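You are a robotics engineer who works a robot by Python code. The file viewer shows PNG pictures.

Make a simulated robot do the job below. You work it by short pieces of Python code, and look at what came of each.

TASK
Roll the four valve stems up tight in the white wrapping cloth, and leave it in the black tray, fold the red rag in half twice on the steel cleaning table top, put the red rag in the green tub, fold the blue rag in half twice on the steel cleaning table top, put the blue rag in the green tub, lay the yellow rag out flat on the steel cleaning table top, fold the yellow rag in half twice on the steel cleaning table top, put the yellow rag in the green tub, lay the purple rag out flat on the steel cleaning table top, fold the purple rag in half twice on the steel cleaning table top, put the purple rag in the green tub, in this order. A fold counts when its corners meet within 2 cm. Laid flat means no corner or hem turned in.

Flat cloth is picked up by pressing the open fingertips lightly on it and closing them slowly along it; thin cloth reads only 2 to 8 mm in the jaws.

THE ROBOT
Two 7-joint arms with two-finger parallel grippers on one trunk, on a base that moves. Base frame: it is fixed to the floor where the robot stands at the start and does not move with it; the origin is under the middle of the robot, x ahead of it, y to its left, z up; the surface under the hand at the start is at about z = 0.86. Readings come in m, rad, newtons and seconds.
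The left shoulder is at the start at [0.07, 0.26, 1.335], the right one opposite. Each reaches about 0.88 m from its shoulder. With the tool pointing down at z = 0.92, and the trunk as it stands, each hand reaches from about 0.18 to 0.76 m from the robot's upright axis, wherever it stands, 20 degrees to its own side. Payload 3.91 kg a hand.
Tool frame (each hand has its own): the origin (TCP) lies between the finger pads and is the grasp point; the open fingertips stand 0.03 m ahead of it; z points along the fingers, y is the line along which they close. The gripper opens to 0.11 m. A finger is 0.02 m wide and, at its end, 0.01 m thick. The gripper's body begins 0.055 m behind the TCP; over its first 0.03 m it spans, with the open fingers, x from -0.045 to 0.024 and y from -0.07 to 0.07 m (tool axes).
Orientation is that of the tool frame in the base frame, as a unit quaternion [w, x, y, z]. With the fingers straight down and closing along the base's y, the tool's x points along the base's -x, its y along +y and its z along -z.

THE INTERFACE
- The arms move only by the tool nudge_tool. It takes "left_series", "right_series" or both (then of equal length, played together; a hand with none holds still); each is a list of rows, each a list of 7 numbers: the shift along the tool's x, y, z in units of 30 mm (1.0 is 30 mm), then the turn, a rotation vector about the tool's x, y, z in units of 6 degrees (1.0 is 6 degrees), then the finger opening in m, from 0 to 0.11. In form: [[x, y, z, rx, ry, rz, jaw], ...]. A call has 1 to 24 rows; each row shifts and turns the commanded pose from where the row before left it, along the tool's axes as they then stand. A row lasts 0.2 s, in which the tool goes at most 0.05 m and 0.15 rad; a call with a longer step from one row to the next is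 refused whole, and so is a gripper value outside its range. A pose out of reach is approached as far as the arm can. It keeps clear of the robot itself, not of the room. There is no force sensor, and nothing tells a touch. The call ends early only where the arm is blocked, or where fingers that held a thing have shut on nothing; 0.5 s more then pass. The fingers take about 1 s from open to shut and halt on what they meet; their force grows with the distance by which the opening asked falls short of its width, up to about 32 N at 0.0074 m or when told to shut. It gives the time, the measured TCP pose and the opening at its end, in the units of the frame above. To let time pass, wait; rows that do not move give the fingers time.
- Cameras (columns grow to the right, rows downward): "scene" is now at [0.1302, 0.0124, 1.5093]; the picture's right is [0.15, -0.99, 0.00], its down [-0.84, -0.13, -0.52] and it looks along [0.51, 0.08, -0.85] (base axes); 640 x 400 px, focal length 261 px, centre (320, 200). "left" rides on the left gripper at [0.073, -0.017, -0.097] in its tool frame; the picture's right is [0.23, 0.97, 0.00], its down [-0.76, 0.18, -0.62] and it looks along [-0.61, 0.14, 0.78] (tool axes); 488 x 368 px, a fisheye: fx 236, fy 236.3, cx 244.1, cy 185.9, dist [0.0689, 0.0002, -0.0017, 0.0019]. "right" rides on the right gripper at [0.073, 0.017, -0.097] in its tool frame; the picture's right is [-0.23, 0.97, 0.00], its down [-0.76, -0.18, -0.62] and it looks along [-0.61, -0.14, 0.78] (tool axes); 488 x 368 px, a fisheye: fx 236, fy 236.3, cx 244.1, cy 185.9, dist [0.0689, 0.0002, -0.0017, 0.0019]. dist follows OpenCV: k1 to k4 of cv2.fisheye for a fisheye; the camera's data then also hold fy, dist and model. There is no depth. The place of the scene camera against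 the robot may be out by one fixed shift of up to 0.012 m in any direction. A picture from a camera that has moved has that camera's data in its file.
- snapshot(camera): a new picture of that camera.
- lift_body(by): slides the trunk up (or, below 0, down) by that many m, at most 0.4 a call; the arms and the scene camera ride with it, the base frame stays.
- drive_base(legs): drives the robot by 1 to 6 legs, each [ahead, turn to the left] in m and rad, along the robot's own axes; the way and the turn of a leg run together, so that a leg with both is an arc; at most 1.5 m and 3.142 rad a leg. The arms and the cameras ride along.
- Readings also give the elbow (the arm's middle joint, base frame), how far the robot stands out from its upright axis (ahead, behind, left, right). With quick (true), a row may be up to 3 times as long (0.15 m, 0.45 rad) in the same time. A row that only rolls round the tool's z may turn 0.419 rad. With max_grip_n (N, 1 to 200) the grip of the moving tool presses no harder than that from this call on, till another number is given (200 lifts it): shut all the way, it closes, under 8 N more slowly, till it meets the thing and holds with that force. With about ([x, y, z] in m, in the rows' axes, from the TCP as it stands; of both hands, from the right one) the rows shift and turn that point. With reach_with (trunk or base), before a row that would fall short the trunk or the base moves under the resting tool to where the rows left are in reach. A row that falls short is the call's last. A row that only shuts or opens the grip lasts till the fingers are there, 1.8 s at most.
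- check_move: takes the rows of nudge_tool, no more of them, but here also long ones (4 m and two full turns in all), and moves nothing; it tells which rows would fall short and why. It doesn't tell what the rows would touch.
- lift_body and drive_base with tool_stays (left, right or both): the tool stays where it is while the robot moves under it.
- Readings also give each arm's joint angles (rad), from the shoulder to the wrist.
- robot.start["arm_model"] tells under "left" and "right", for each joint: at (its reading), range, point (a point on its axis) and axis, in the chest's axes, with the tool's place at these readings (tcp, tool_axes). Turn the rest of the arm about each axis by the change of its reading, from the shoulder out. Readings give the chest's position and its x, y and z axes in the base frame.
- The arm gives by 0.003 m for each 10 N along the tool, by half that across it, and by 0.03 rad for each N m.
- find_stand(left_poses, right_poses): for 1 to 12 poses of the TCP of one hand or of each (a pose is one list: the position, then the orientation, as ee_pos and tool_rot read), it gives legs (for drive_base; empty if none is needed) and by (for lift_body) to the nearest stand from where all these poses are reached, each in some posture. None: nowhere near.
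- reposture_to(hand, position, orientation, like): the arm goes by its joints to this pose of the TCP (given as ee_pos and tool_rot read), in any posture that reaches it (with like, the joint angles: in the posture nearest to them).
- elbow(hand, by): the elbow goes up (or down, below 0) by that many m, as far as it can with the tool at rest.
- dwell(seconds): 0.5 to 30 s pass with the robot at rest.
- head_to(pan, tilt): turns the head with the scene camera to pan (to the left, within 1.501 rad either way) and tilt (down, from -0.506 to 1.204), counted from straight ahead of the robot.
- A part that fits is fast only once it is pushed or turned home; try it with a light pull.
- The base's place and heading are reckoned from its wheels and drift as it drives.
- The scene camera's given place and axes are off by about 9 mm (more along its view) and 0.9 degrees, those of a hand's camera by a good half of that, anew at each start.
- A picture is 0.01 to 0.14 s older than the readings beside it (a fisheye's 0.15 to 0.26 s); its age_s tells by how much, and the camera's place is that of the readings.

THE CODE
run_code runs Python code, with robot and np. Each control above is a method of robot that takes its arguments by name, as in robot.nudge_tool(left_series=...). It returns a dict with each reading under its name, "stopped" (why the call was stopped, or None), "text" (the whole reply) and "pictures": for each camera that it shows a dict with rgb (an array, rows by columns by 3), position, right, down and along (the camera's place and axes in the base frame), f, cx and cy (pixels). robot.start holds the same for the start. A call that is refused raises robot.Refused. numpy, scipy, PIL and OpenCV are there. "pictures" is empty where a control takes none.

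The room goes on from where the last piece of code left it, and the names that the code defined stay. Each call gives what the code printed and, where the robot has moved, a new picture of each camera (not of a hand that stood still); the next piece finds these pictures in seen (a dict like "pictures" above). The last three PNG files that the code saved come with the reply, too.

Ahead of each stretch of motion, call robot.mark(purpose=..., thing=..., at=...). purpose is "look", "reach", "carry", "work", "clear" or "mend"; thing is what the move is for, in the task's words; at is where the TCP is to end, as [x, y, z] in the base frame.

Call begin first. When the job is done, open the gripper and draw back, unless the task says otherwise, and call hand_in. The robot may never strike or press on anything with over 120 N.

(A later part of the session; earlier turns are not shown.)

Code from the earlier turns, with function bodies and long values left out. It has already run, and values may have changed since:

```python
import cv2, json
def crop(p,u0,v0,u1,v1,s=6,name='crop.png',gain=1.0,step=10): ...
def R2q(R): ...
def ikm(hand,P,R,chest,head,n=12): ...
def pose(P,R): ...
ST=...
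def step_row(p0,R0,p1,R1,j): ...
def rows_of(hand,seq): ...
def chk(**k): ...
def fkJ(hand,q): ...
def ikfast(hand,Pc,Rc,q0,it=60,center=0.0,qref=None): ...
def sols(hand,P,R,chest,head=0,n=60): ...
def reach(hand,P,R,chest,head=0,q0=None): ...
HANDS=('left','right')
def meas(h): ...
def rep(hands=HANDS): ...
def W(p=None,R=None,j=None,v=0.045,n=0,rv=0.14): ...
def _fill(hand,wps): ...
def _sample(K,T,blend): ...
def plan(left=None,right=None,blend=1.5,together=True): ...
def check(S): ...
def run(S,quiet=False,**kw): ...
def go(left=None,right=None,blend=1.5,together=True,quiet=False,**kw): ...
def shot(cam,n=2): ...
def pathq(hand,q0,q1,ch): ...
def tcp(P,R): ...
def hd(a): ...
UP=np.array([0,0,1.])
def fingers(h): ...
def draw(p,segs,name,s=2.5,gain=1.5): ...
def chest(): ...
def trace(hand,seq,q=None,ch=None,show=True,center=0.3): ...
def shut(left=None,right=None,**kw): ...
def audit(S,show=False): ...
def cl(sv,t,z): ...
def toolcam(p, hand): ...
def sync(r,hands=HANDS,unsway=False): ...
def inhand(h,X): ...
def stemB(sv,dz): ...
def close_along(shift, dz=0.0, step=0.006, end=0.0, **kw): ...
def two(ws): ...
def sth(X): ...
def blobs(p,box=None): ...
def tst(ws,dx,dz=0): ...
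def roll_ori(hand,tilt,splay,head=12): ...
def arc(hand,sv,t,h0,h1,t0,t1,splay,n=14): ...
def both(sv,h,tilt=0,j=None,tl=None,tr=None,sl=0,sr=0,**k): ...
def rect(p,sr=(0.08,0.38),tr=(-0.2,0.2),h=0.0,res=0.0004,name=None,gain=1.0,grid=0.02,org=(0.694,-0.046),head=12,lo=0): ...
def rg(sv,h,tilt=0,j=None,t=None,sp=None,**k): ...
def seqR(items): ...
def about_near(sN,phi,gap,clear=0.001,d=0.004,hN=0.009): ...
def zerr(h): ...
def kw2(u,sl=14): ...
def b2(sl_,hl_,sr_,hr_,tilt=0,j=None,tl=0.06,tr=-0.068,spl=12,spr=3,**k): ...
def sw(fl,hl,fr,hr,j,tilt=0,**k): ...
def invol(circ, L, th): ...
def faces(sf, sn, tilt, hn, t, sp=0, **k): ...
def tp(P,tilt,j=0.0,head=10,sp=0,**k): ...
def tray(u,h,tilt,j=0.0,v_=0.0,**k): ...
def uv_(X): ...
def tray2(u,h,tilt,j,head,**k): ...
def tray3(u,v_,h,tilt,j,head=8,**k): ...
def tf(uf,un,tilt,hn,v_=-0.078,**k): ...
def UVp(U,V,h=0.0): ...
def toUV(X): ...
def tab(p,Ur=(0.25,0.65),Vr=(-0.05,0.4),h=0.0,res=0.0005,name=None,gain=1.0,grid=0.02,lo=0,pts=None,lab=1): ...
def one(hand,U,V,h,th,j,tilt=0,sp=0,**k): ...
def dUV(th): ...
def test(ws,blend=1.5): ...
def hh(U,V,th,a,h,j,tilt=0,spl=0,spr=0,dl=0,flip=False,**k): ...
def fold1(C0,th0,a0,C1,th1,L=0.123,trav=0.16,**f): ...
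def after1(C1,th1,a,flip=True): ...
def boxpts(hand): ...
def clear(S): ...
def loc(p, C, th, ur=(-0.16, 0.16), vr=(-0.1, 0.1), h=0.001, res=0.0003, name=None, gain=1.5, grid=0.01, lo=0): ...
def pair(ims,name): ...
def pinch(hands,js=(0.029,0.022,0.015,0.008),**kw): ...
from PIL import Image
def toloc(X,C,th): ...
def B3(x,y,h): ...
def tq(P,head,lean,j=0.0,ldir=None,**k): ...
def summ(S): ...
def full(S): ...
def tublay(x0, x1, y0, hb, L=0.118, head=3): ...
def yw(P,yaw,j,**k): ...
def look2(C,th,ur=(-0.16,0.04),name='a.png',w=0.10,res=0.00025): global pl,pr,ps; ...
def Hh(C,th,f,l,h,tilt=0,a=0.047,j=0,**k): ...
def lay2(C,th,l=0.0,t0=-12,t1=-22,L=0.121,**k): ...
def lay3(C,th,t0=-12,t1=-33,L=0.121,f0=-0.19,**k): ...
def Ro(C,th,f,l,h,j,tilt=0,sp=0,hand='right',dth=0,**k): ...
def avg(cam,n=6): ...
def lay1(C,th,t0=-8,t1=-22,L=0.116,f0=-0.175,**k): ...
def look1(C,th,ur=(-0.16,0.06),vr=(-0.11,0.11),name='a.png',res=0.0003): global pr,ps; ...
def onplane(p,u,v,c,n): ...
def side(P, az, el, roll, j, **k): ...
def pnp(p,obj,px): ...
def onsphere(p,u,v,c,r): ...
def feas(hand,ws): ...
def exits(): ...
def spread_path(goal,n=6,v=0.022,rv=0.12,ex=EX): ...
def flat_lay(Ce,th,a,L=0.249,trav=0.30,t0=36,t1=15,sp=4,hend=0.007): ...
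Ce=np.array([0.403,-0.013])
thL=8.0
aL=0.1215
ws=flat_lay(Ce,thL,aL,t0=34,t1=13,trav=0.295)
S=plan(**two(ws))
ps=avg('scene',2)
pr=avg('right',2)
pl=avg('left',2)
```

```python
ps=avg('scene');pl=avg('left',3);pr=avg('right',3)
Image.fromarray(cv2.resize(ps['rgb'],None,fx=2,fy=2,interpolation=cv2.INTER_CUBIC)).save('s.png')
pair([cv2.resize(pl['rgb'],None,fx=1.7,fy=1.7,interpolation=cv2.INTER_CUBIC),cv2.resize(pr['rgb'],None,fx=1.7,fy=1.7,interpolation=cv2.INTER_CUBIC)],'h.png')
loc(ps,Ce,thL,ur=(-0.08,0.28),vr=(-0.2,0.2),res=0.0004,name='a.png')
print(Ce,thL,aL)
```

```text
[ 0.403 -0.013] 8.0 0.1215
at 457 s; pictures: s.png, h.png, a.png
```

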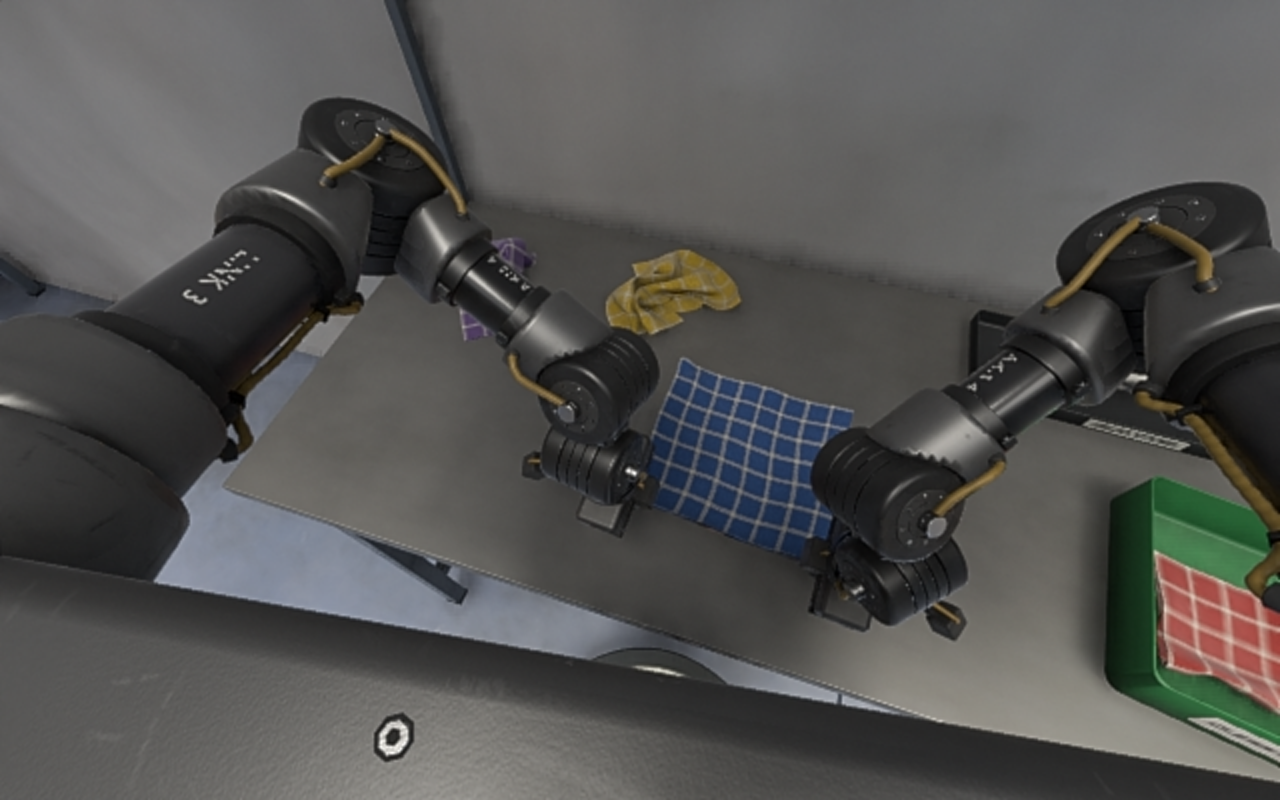

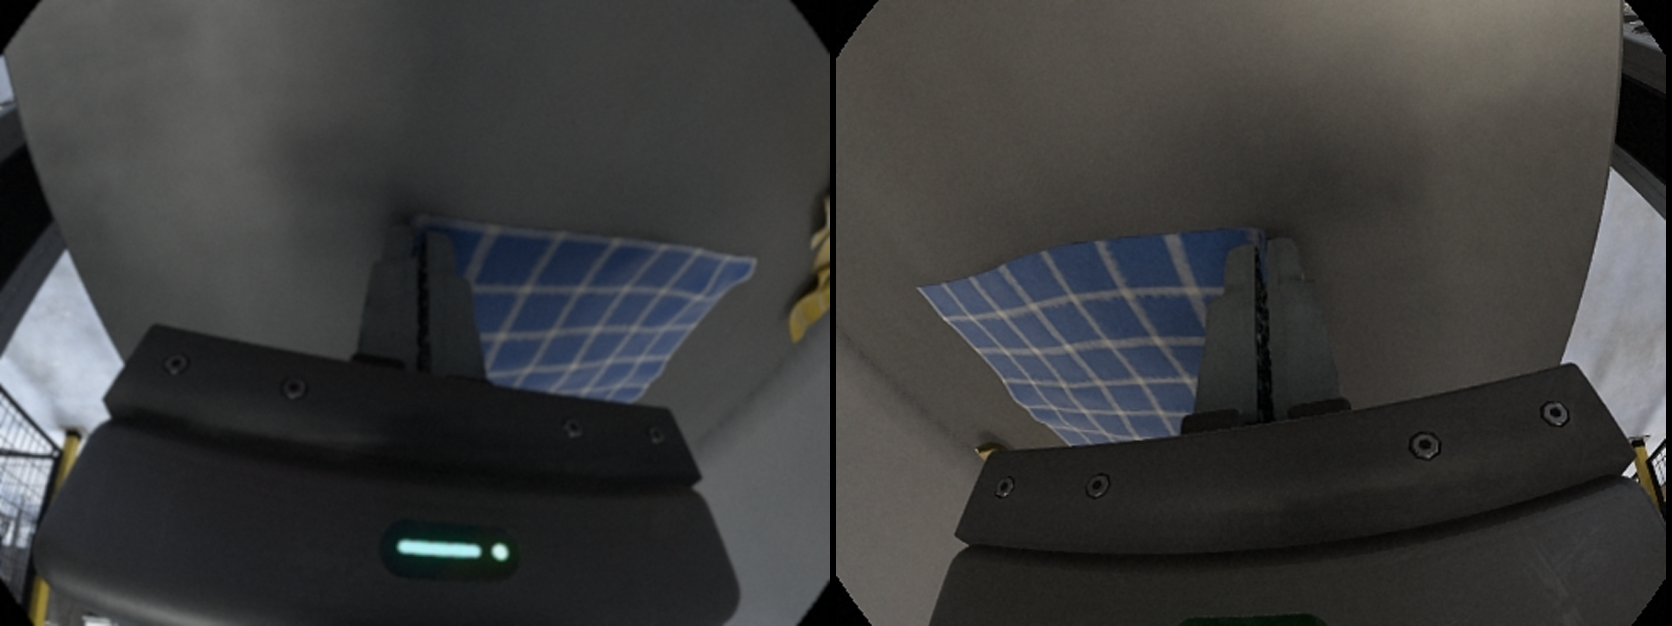

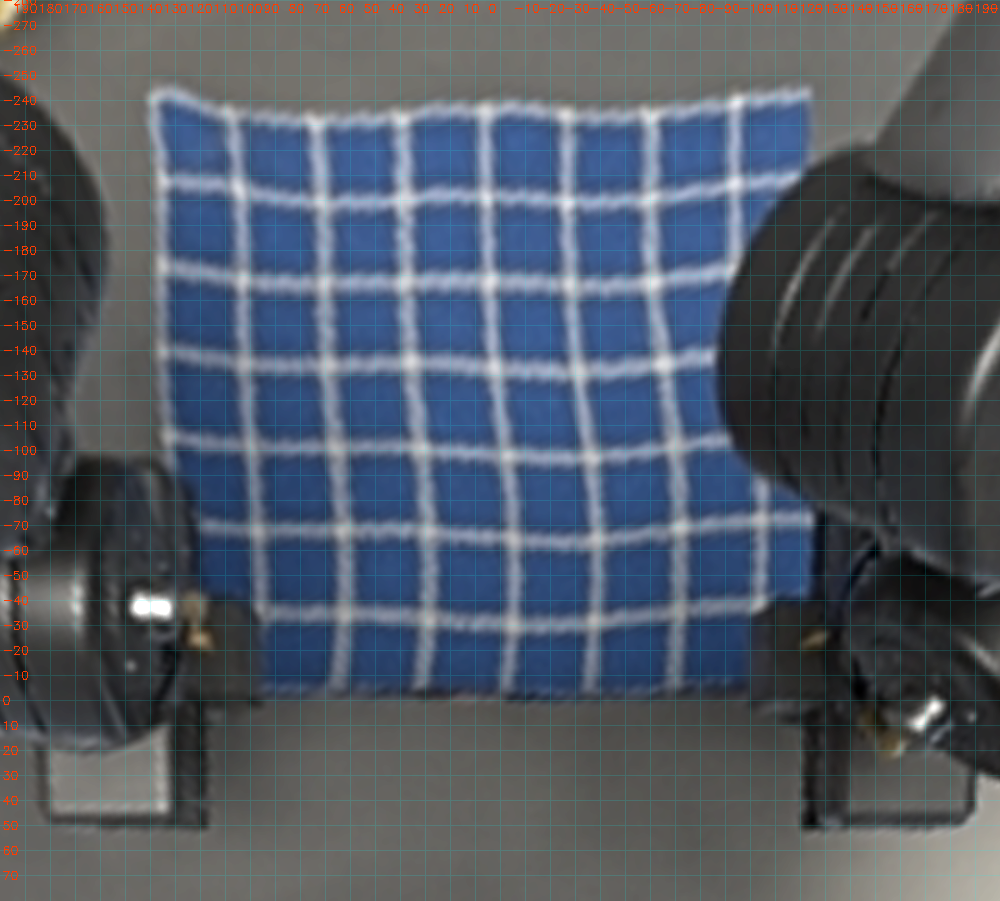

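```python
print([ (j['range']) for j in robot.start['arm_model']['right']['joints']] if 'joints' in robot.start['arm_model']['right'] else robot.start['arm_model']['right'])
def drape(Cf,th,a=0.1215,tend=-35):
    d=dUV(th);Cf=np.array(Cf);f=lambda s,h,t,**k:hh(*(Cf+s*d),th,a,h,0,tilt=t,spl=4,spr=4,**k)
    return [f(0.01,0.265,20,v=0.04),f(-0.015,0.237,20,v=0.02),f(-0.06,0.21,15,v=0.025),f(-0.16,0.11,5,v=0.028),f(-0.11,0.095,-15,v=0.025),f(-0.05,0.04,tend,v=0.025),f(-0.028,0.015,tend,v=0.012)]
for Cc in [(0.53,0.0),(0.55,-0.06),(0.55,0.05)]:
  for th in (-22,-30,-38):
    Cf=np.array(Cc)+0.065*dUV(th)
    ws=[hh(0.50,-0.013,0,0.1215,0.22,0,tilt=15,spl=4,spr=4)]+drape(Cf,th)
    ws2=[hh(*Cc,th+45,0.1,0.06,0.03,spl=5,spr=5),hh(*Cc,th+90,0.046,0.0,0.03,spl=10,spr=10)]
    S=plan(**two(ws+ws2));o={h:trace(h,S[h],show=False) for h in S}
    print(Cc,th,'R q7max %.2f q4 %.2f-%.2f err %.4f'%(o['right'][:,6].max(),o['right'][:,3].min(),o['right'][:,3].max(),o['right'][:,8].max()),'L q7max %.2f q4 %.2f-%.2f err %.4f'%(o['left'][:,6].max(),o['left'][:,3].min(),o['left'][:,3].max(),o['left'][:,8].max()))
```

```text
{'at': [-0.37158, 2.28481, 0.39654, 2.03226, -1.17705, 0.54524, 2.42182], 'range': [[-1.15192, 2.96706], [-0.40143, 2.56563], [-2.56563, 2.56563], [0.03491, 2.51327], [-1.46608, 1.46608], [-2.00713, 2.00713], [-3.00197, 3.00197]], 'point': [[0.0698, -0.1878, 0.0001], [0.0698, -0.2601, 0.0001], [0.0968, -0.3459, 0.0694], [0.1897, -0.5382, 0.229], [0.3857, -0.4251, 0.169], [0.4159, -0.4516, 0.1027], [0.4159, -0.4516, 0.0477]], 'axis': [[0.0, -1.0, 0.0], [-0.9318, 0.0, 0.363], [0.2377, -0.7557, 0.6102], [-0.1068, 0.6041, 0.7897], [0.6427, -0.5641, 0.5184], [0.6596, 0.7516, 0.0], [-0.0001, 0.0002, -1.0]], 'slides': [False, False, False, False, False, False, False], 'tcp':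 [0.4159, -0.4516, -0.0873], 'tool_axes': [[-1.0, 0.0006, 0.0001], [0.0006, 1.0, 0.0002], [-0.0001, 0.0002, -1.0]]}
(0.53, 0.0) -22 R q7max 2.98 q4 1.37-2.49 err 0.0093 L q7max 2.40 q4 0.49-2.13 err 0.1355
(0.53, 0.0) -30 R q7max 2.98 q4 1.42-2.49 err 0.0448 L q7max 2.22 q4 0.54-2.13 err 0.1541
(0.53, 0.0) -38 R q7max 2.98 q4 1.48-2.49 err 0.0755 L q7max 2.05 q4 0.63-2.13 err 0.1689
(0.55, -0.06) -22 R q7max 2.92 q4 1.39-2.49 err 0.0076 L q7max 2.32 q4 0.57-2.13 err 0.1777
(0.55, -0.06) -30 R q7max 2.98 q4 1.44-2.49 err 0.0149 L q7max 2.15 q4 0.63-2.13 err 0.2002
(0.55, -0.06) -38 R q7max 2.98 q4 1.49-2.49 err 0.0517 L q7max 1.98 q4 0.68-2.13 err 0.2202
(0.55, 0.05) -22 R q7max 2.97 q4 1.13-2.49 err 0.0076 L q7max 2.29 q4 0.32-2.13 err 0.1543
(0.55, 0.05) -30 R q7max 2.98 q4 1.20-2.49 err 0.0233 L q7max 2.11 q4 0.38-2.13 err 0.1477
(0.55, 0.05) -38 R q7max 2.98 q4 1.27-2.49 err 0.0503 L q7max 1.93 q4 0.46-2.13 err 0.1582
at 457 s; pictures: none, as the robot has not moved
```

```python
def F(s,h,t,j=0,a=0.1215,l=0,**k): return hh(*(Ce+s*dUV(thL)+l*dUV(thL+90)),thL,a,h,j,tilt=t,spl=4,spr=4,**k)
for tend in (-10,-20,-30,-40):
    ws=[F(0.02,0.05,8),F(0.08,0.10,0),F(0.14,0.085,tend/2),F(0.207,0.015,tend)]
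    S=plan(**two(ws));o={h:trace(h,S[h],show=False) for h in S}
    for h in o: print(tend,h,np.round(o[h][-1],3))
Cc=Ce+0.17*dUV(8)
for th2_ in (88,98):
  ws=[F(0.02,0.05,8),F(0.08,0.10,0),F(0.14,0.085,0),F(0.207,0.015,-10),hh(*Cc,53,0.1,0.06,0.03,spl=5,spr=5),hh(*Cc,th2_,0.046,0.0,0.03,spl=10,spr=10)]
  S=plan(**two(ws));o={h:trace(h,S[h],show=False) for h in S}
  for h in o: print(th2_,h,np.round(o[h][-1],3))
  print(check(S))
```

```text
-10 left [ 1.453 -0.253 -2.378  0.705 -0.977  0.657  0.926  0.157  0.   ]
-10 right [ 1.453  0.438 -2.009  1.41  -1.069  0.158  1.213  0.081  0.   ]
-20 left [ 1.367 -0.37  -2.546  0.4   -1.096  1.046  0.798  0.3    0.052]
-20 right [ 1.468  0.337 -2.124  1.183 -1.079  0.464  1.114  0.111  0.   ]
-30 left [ 1.354 -0.381 -2.546  0.375 -1.193  1.016  0.709  0.017  0.082]
-30 right [ 1.466  0.18  -2.381  0.916 -1.026  0.873  1.037  0.158  0.   ]
-40 left [ 1.455 -0.286 -2.546  0.662 -0.848  1.238  1.114  0.3    0.147]
-40 right [ 1.36   0.025 -2.546  0.557 -1.21   1.267  0.785  0.125  0.037]
88 left [ 1.244 -0.145 -1.779  1.338 -1.252 -0.431  2.631  0.034  0.   ]
88 right [ 1.421  0.092 -2.06   1.063 -1.083  0.275 -0.147  0.055  0.   ]
every row is in reach
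98 left [ 1.23  -0.187 -1.762  1.291 -1.297 -0.453  2.809  0.033  0.   ]
98 right [ 1.425  0.036 -2.097  1.    -1.096  0.315 -0.32   0.055  0.   ]
every row is in reach
at 457 s; pictures: scene
```

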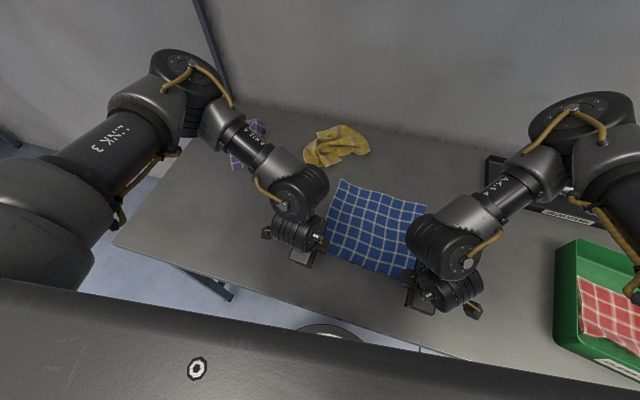

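```python
ws=[F(0.025,0.042,10,v=0.02),F(0.07,0.088,5,v=0.025),F(0.104,0.112,0,v=0.025),F(0.145,0.08,-6,v=0.022),F(0.185,0.032,-10,v=0.018)]
S=plan(**two(ws));full(S)
robot.mark(purpose='work',thing='blue rag',at=list(ws[-1][1]['p']))
run(S)
look2(Ce,thL,ur=(0.06,0.28),w=0.16,res=0.0004)
pair([cv2.resize(pl['rgb'],None,fx=1.7,fy=1.7,interpolation=cv2.INTER_CUBIC),cv2.resize(pr['rgb'],None,fx=1.7,fy=1.7,interpolation=cv2.INTER_CUBIC)],'h.png')
```

```text
left 15 min [ 1.4  -0.15 -2.17  0.91 -1.11 -0.64  0.93] max [ 1.67  0.14 -2.01  2.08 -1.06  0.46  1.65] step 0.14 err 0.0000
right 15 min [ 1.45  0.15 -2.37  1.55 -1.14 -0.84  1.31] max [ 1.69  0.54 -2.01  2.36 -1.07  0.13  2.35] step 0.12 err 0.0000
every row is in reach
left p=[0.569  0.2194 0.9233] err_mm=[ 1.  -0.5  0.8] rot_err=0.007 gap=0.0020 q=[ 1.49 -0.14 -2.15  0.92 -1.1   0.44  0.92]
right p=[ 0.6012 -0.0231  0.9226] err_mm=[-1.2  1.7  0.1] rot_err=0.005 gap=0.0020 q=[ 1.54  0.45 -2.12  1.57 -0.99  0.16  1.35]
t=460.5 stopped=None chest=[0.0561, -0.0013, 1.3361]
at 461 s; pictures: scene, right, left, a.png, h.png
```

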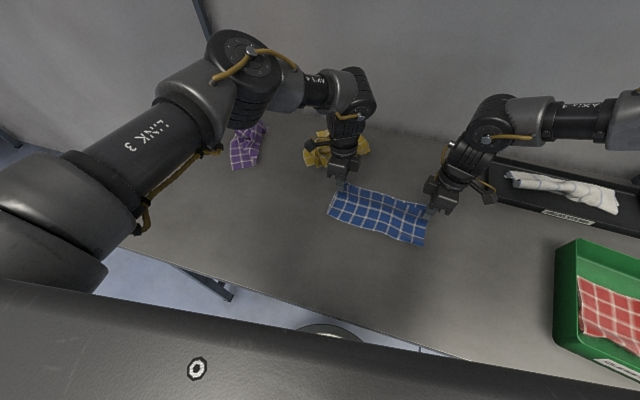

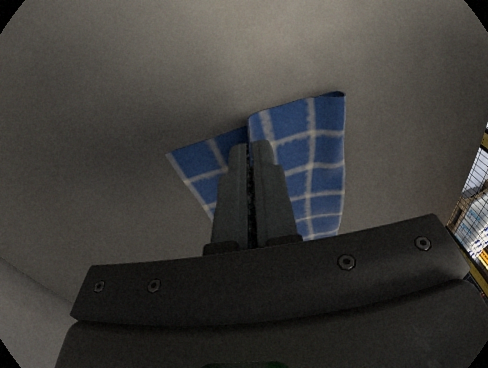

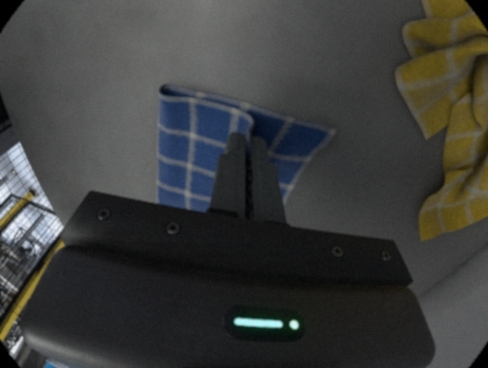

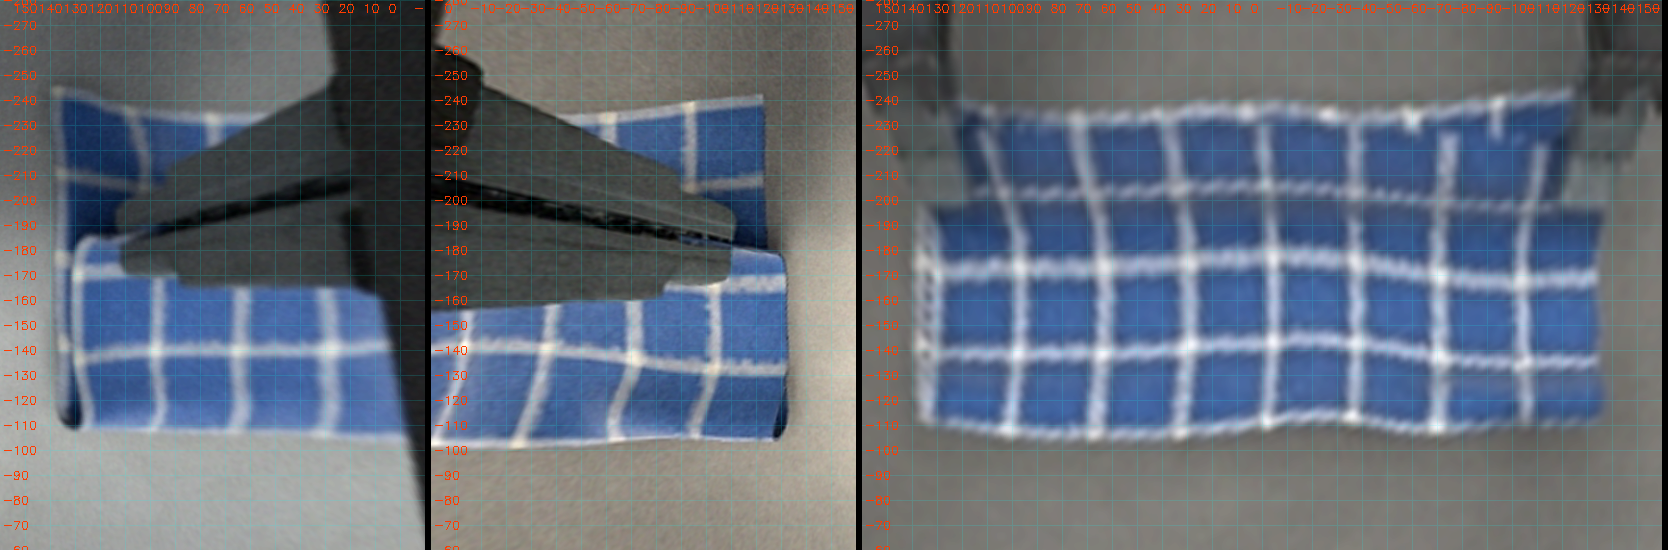

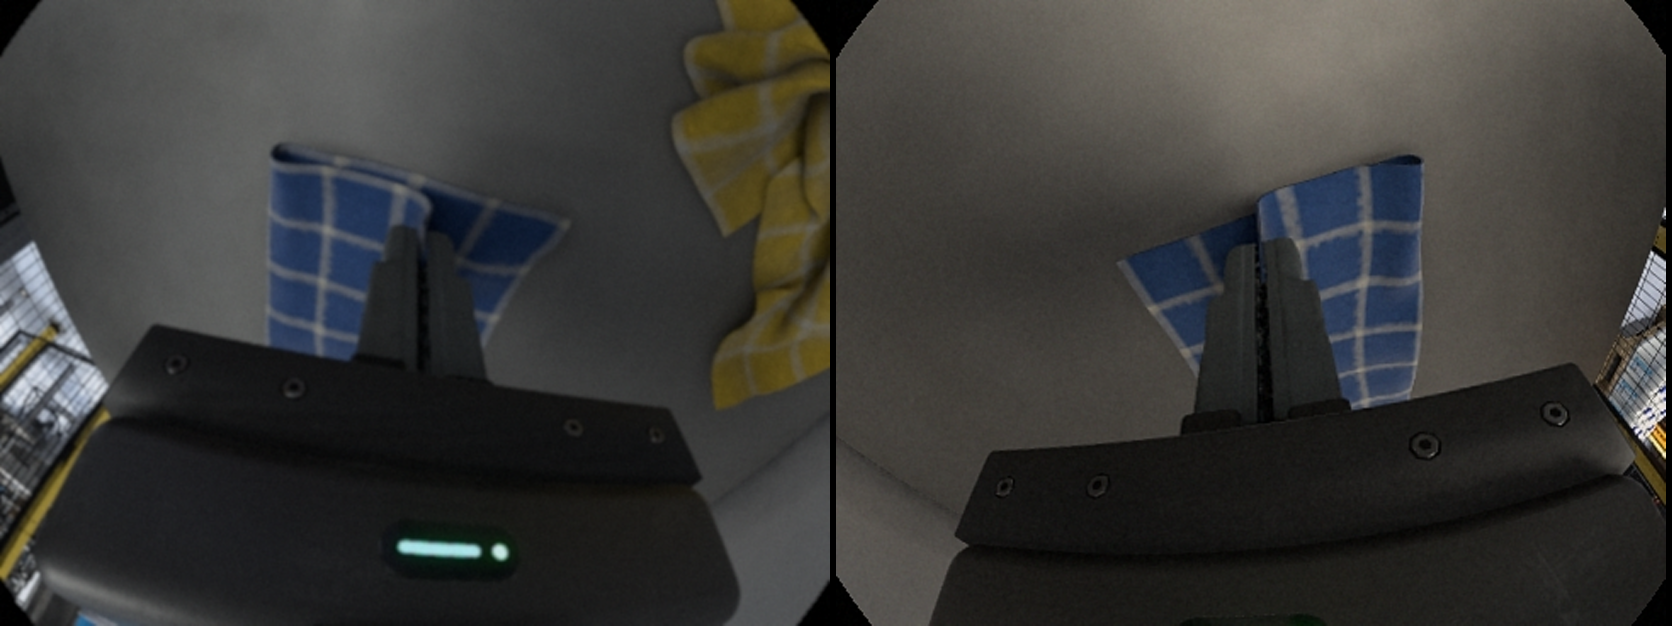

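```python
ws=[F(0.200,0.017,-10,l=0.005,v=0.012),F(0.207,0.008,-10,l=0.007,v=0.008)]
S=plan(**two(ws));full(S)
run(S)
look2(Ce,thL,ur=(0.08,0.28),w=0.16,res=0.0004)
pair([crop(pl,130,60,390,260,s=3,name=None,gain=1.5,step=20),crop(pr,120,60,380,260,s=3,name=None,gain=1.5,step=20)],'h.png')
```

```text
left 5 min [ 1.44 -0.25 -2.4   0.7  -1.09  0.47  0.89] max [ 1.48 -0.15 -2.18  0.89 -0.96  0.66  0.92] step 0.07 err 0.0000
right 5 min [ 1.43  0.42 -2.03  1.38 -1.07  0.14  1.21] max [ 1.49  0.46 -2.    1.54 -1.05  0.15  1.3 ] step 0.05 err 0.0000
every row is in reach
left p=[0.5901 0.2294 0.8986] err_mm=[ 1.2 -0.5  0.1] rot_err=0.005 gap=0.0020 q=[ 1.41 -0.26 -2.32  0.61 -1.06  0.62  0.82]
right p=[ 0.6223 -0.0128  0.8984] err_mm=[-1.   2.1 -0.1] rot_err=0.005 gap=0.0020 q=[ 1.49  0.39 -2.13  1.41 -0.96  0.2   1.27]
t=461.9 stopped=None chest=[0.0566, -0.0013, 1.3361]
at 462 s; pictures: scene, right, left, a.png, h.png
```

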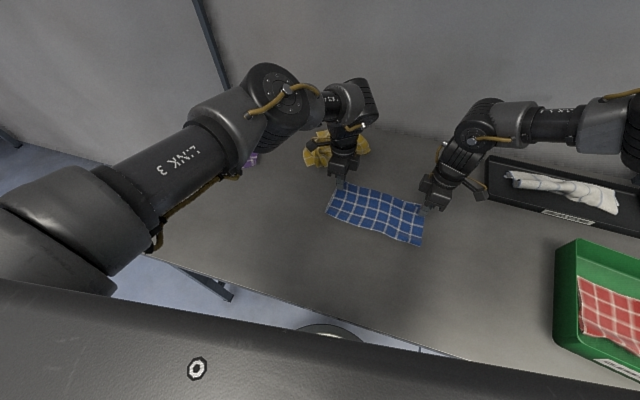

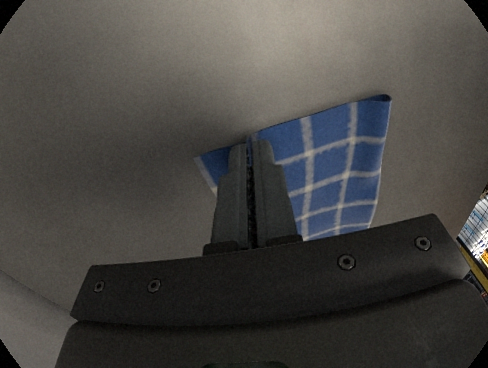

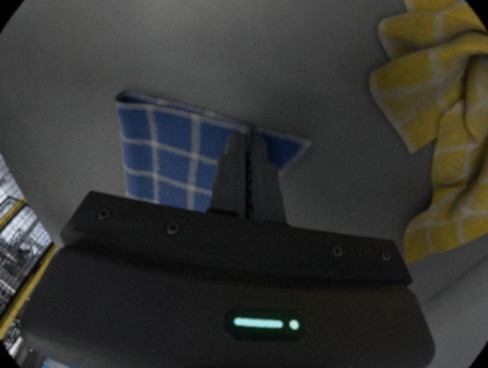

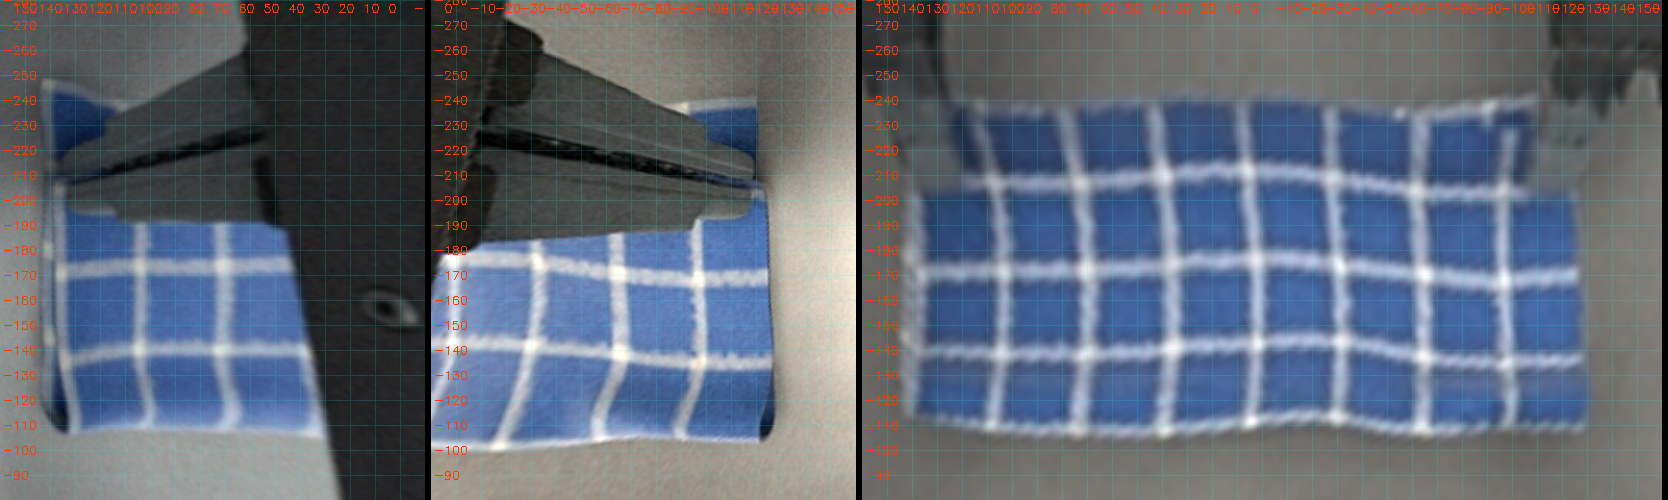

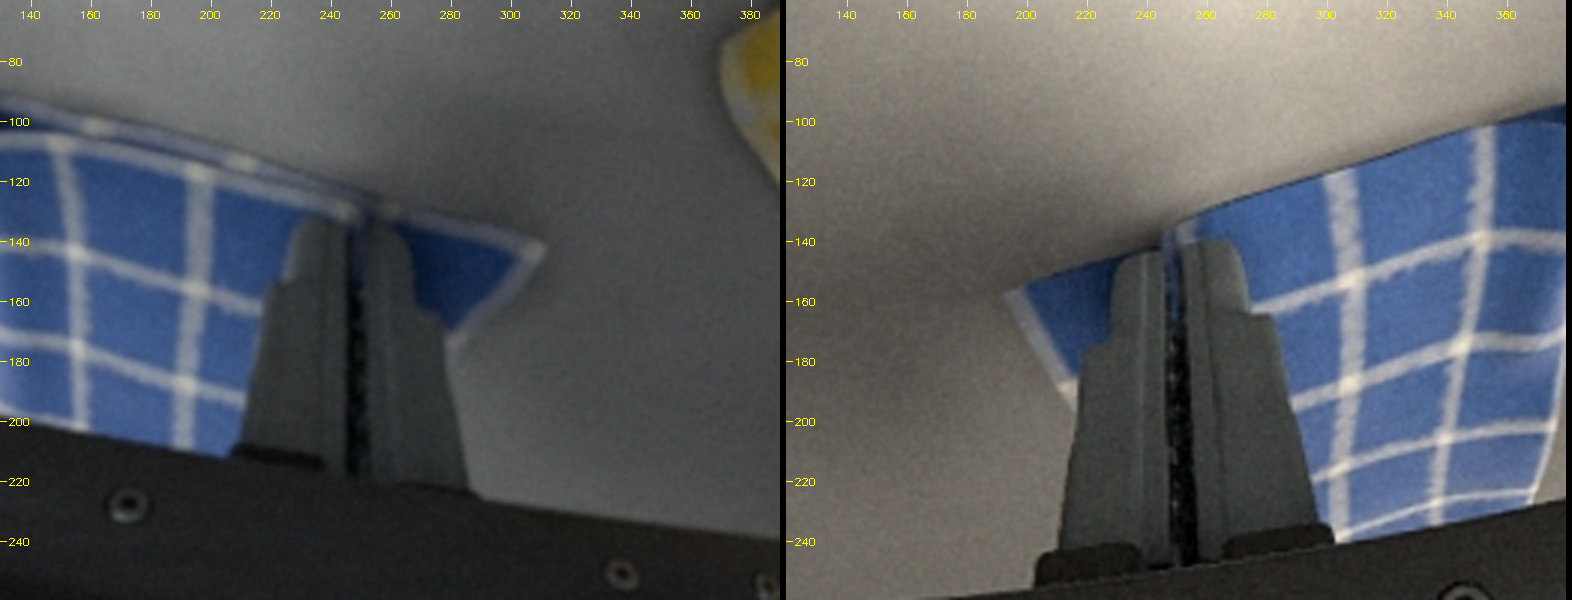

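```python
ws=[F(0.211,0.008,-7,l=0.007,n=1.2),F(0.220,0.008,-3,j=0.02,l=0.007,n=2),F(0.231,0.007,2,j=0.034,l=0.007,n=1.5),F(0.253,0.0065,7,j=0.034,l=0.007,v=0.012),F(0.253,0.035,7,j=0.034,l=0.007,v=0.02)]
S=plan(**two(ws),blend=1.0);full(S)
robot.mark(purpose='clear',thing='blue rag',at=list(ws[-1][1]['p']))
run(S)
look2(Ce,thL,ur=(0.08,0.28),w=0.16,res=0.0004)
pair([crop(pl,130,60,390,260,s=3,name=None,gain=1.5,step=20),crop(pr,120,60,380,260,s=3,name=None,gain=1.5,step=20)],'h.png')
```

```text
left 9 min [ 1.35 -0.22 -2.32  0.71 -1.12 -0.02  0.72] max [ 1.43 -0.05 -1.84  0.91 -1.    0.59  0.89] step 0.12 err 0.0000
right 9 min [ 1.37  0.42 -2.02  1.4  -1.08 -0.22  1.19] max [ 1.44  0.49 -1.87  1.54 -1.05  0.13  1.24] step 0.07 err 0.0000
every row is in reach
left p=[0.6262 0.235  0.9258] err_mm=[ 0.6 -0.1  0.1] rot_err=0.003 gap=0.0343 q=[ 1.5  -0.08 -2.14  0.99 -0.92  0.18  0.96]
right p=[ 0.6598 -0.0085  0.926 ] err_mm=[-0.2  1.2  0.3] rot_err=0.003 gap=0.0340 q=[ 1.56  0.44 -2.14  1.57 -0.9  -0.11  1.34]
t=464.5 stopped=None chest=[0.0567, -0.001, 1.3358]
at 464 s; pictures: scene, right, left, a.png, h.png
```

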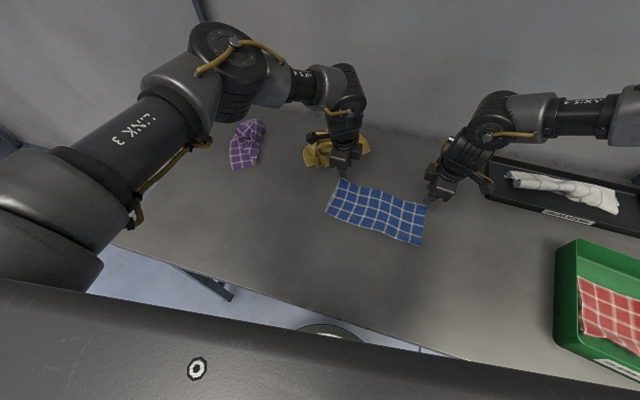

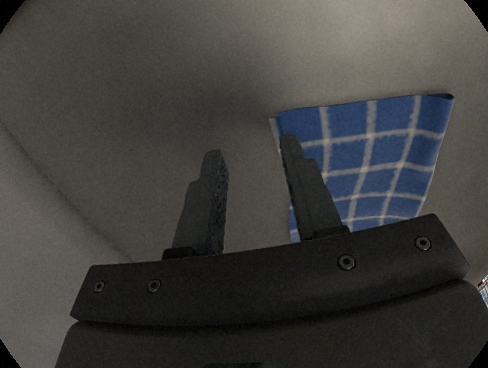

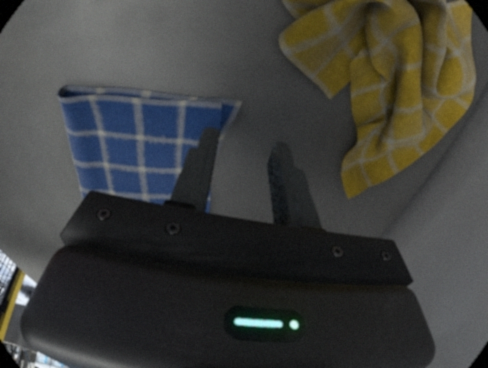

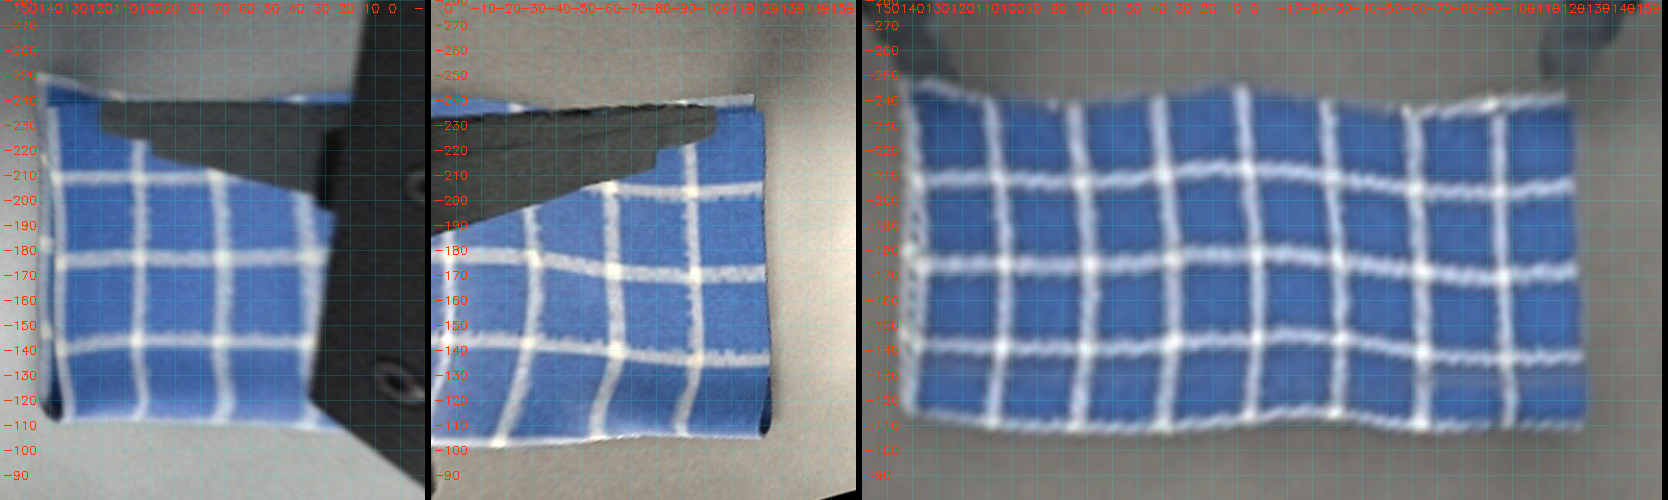

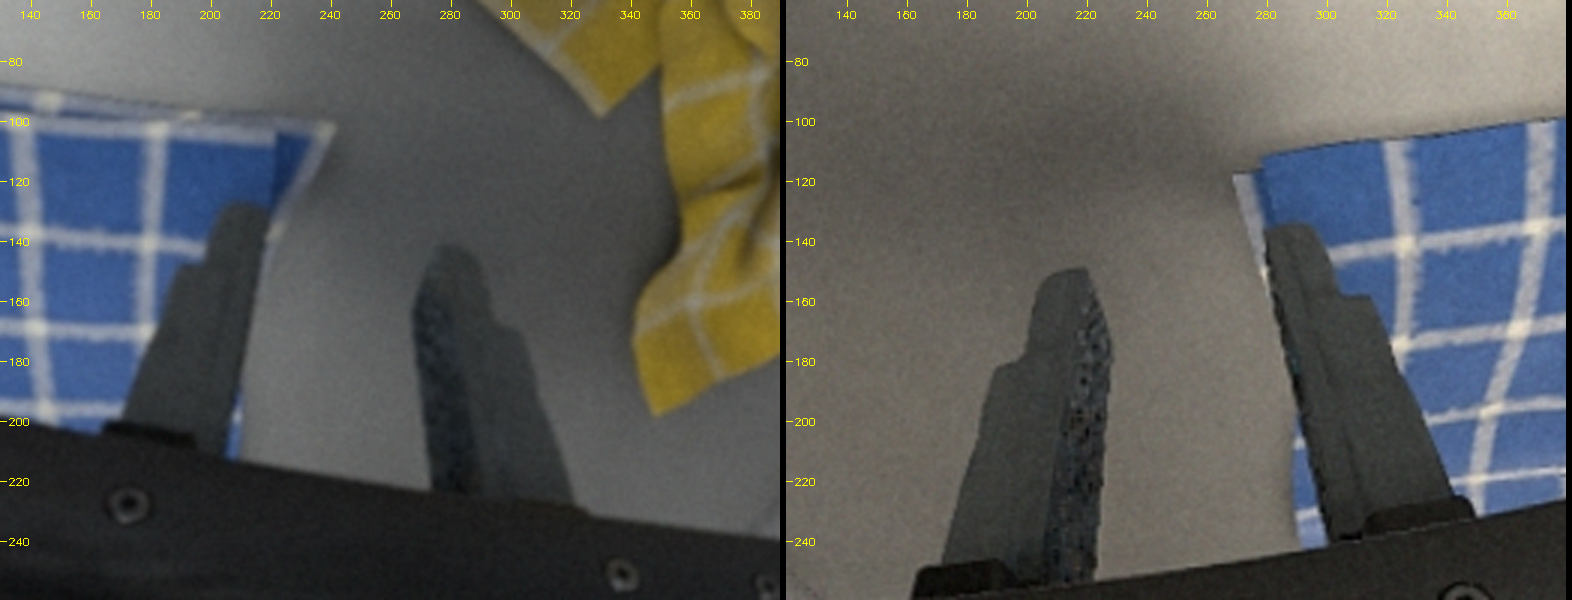

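```python
C2=Ce+0.1715*dUV(thL)+0.0045*dUV(thL+90);th2=99.0;a2=0.0505
c0=Ce+0.253*dUV(thL)+0.007*dUV(thL+90)
ws=[]
for f_ in (0.25,0.5,0.75,1.0):
    c=c0+(C2-c0)*min(1,f_*1.15);ws.append(hh(*c,thL+(th2-thL)*f_,0.1215+(a2-0.1215)*f_**1.2,0.035+0.012*np.sin(np.pi*f_)-0.008*f_,0.034,tilt=7*(1-f_),spl=4+5*f_,spr=4+5*f_,v=0.04,rv=0.14))
S=plan(**two(ws));full(S);print(clear(S))
```

```text
left 13 min [ 1.34 -0.19 -1.94  1.   -1.28 -0.33  0.91] max [ 1.45  0.02 -1.83  1.5  -1.06  0.03  2.94] step 0.23 err 0.0000
right 13 min [ 1.46  0.04 -2.11  1.06 -1.1  -0.16 -0.29] max [ 1.49  0.48 -1.91  1.53 -1.03  0.33  1.21] step 0.17 err 0.0000
every row is in reach
[0.16  0.151 0.144 0.136 0.123 0.114 0.103 0.09  0.079 0.066 0.053 0.042 0.039]
at 464 s; pictures: scene
```

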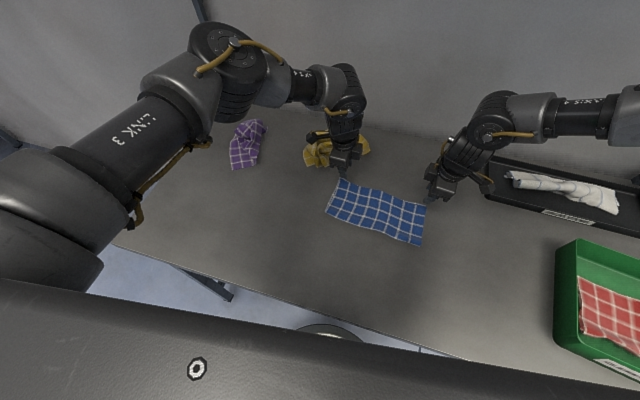

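```python
robot.mark(purpose='reach',thing='blue rag',at=list(hh(*C2,th2,a2,0,0,spl=9,spr=9)[1]['p']))
run(S)
pl=avg('left',3);pr=avg('right',3);ps=avg('scene',3)
pair([loc(pl,C2,th2,ur=(-0.15,0.15),vr=(-0.02,0.09),res=0.0003,h=0.003,gain=1.8),loc(pr,C2,th2,ur=(-0.15,0.15),vr=(-0.09,0.02),res=0.0003,h=0.003,gain=1.8),loc(ps,C2,th2,ur=(-0.15,0.15),vr=(-0.09,0.09),res=0.0003,h=0.003,gain=1.6)],'a.png')
```

```text
left p=[0.5122 0.0904 0.9178] err_mm=[ 0.6 -0.4  0.2] rot_err=0.004 gap=0.0343 q=[ 1.3  -0.18 -1.77  1.36 -1.33 -0.38  2.9 ]
right p=[0.6199 0.1097 0.9178] err_mm=[-0.7  1.7  0.2] rot_err=0.004 gap=0.0340 q=[ 1.53  0.01 -2.22  1.09 -1.    0.4  -0.22]
t=467.5 stopped=None chest=[0.0562, -0.0011, 1.3354]
at 468 s; pictures: scene, right, left, a.png
```

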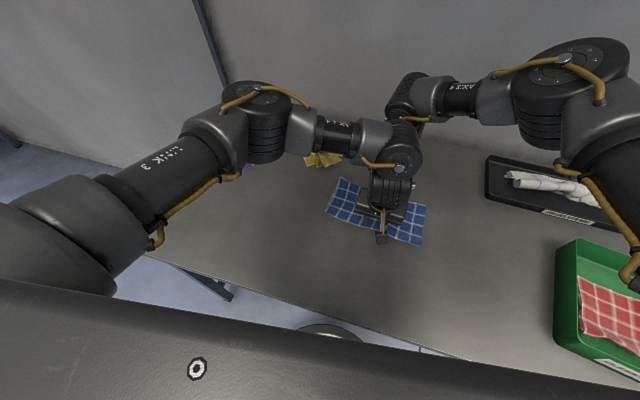

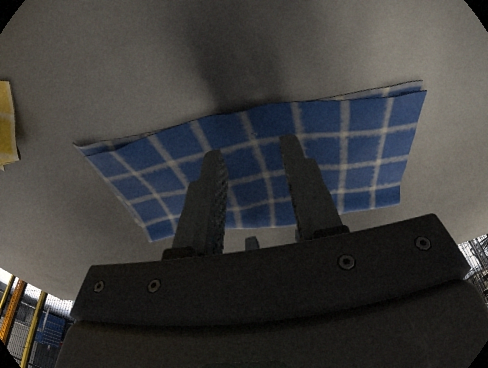

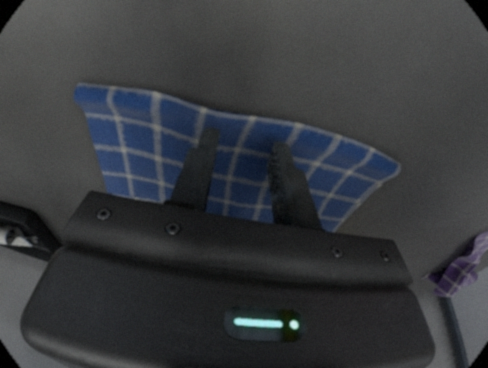

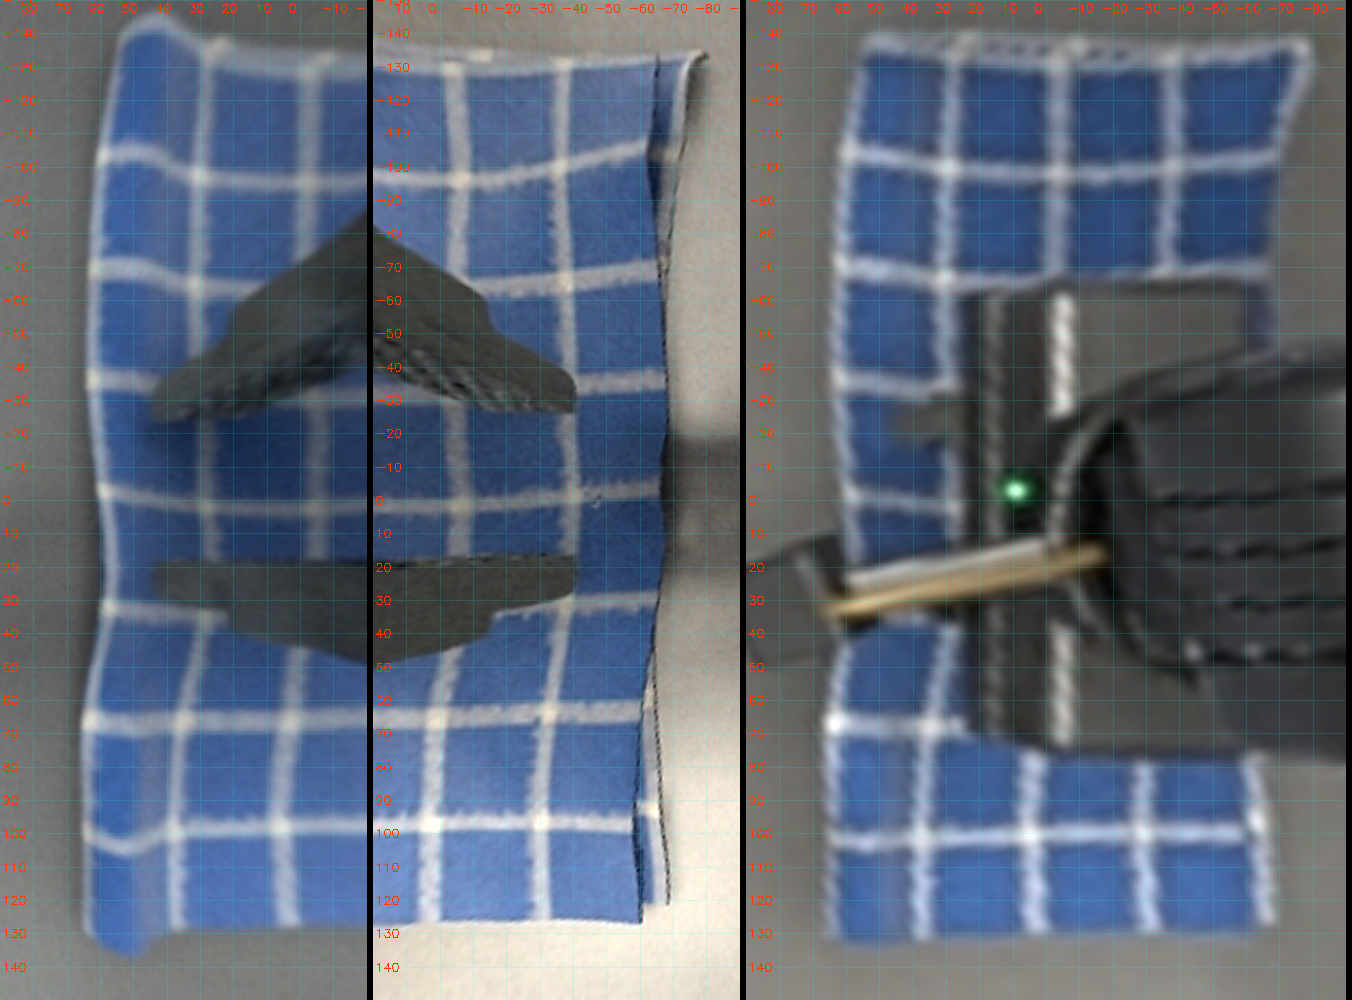

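```python
C3=C2+0.0018*dUV(th2)-0.002*dUV(th2+90);th3=98.0;a3=0.050
ws=[hh(*C3,th3,a3,0.010,0.036,spl=9,spr=9,v=0.015),hh(*C3,th3,a3,0.001,0.036,spl=9,spr=9,v=0.006)]
S=plan(**two(ws),blend=1.0);full(S);run(S)
robot.mark(purpose='work',thing='blue rag',at=list(ws[-1][1]['p']))
S={h:[(ST['cmd'][h][0]+UP*0.0002*(-1)**i,ST['cmd'][h][1],j) for i,j in enumerate((0.031,0.026,0.021,0.016))] for h in HANDS}
run(S)
pl=avg('left',3);pr=avg('right',3)
pair([crop(pl,130,60,390,260,s=3,name=None,gain=1.8,step=20),crop(pr,120,60,380,260,s=3,name=None,gain=1.8,step=20)],'h.png')
```

```text
left 4 min [ 1.25 -0.18 -1.82  1.3  -1.29 -0.42  2.81] max [ 1.32 -0.18 -1.78  1.36 -1.28 -0.36  2.9 ] step 0.05 err 0.0000
right 4 min [ 1.42  0.01 -2.13  0.96 -1.1   0.32 -0.33] max [ 1.48  0.03 -2.1   1.04 -1.08  0.35 -0.28] step 0.05 err 0.0000
every row is in reach
left p=[0.5141 0.0937 0.8931] err_mm=[ 0.5 -0.2  1.5] rot_err=0.003 gap=0.0343 q=[ 1.26 -0.18 -1.8   1.3  -1.28 -0.39  2.82]
right p=[0.6214 0.1112 0.8935] err_mm=[-0.6  2.1  1.9] rot_err=0.004 gap=0.0357 q=[ 1.48 -0.01 -2.24  1.01 -0.97  0.4  -0.23]
t=469.1 stopped=None chest=[0.0555, -0.0013, 1.3355]
left p=[0.5139 0.0935 0.8931] err_mm=[ 0.3 -0.4  1.7] rot_err=0.002 gap=0.0153 q=[ 1.26 -0.18 -1.8   1.31 -1.28 -0.4   2.83]
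right p=[0.6212 0.1112 0.8935] err_mm=[-0.8  2.1  2.1] rot_err=0.003 gap=0.0146 q=[ 1.48 -0.01 -2.24  1.01 -0.97  0.41 -0.23]
t=470.7 stopped=None chest=[0.0553, -0.0015, 1.3354]
at 471 s; pictures: scene, right, left, h.png
```

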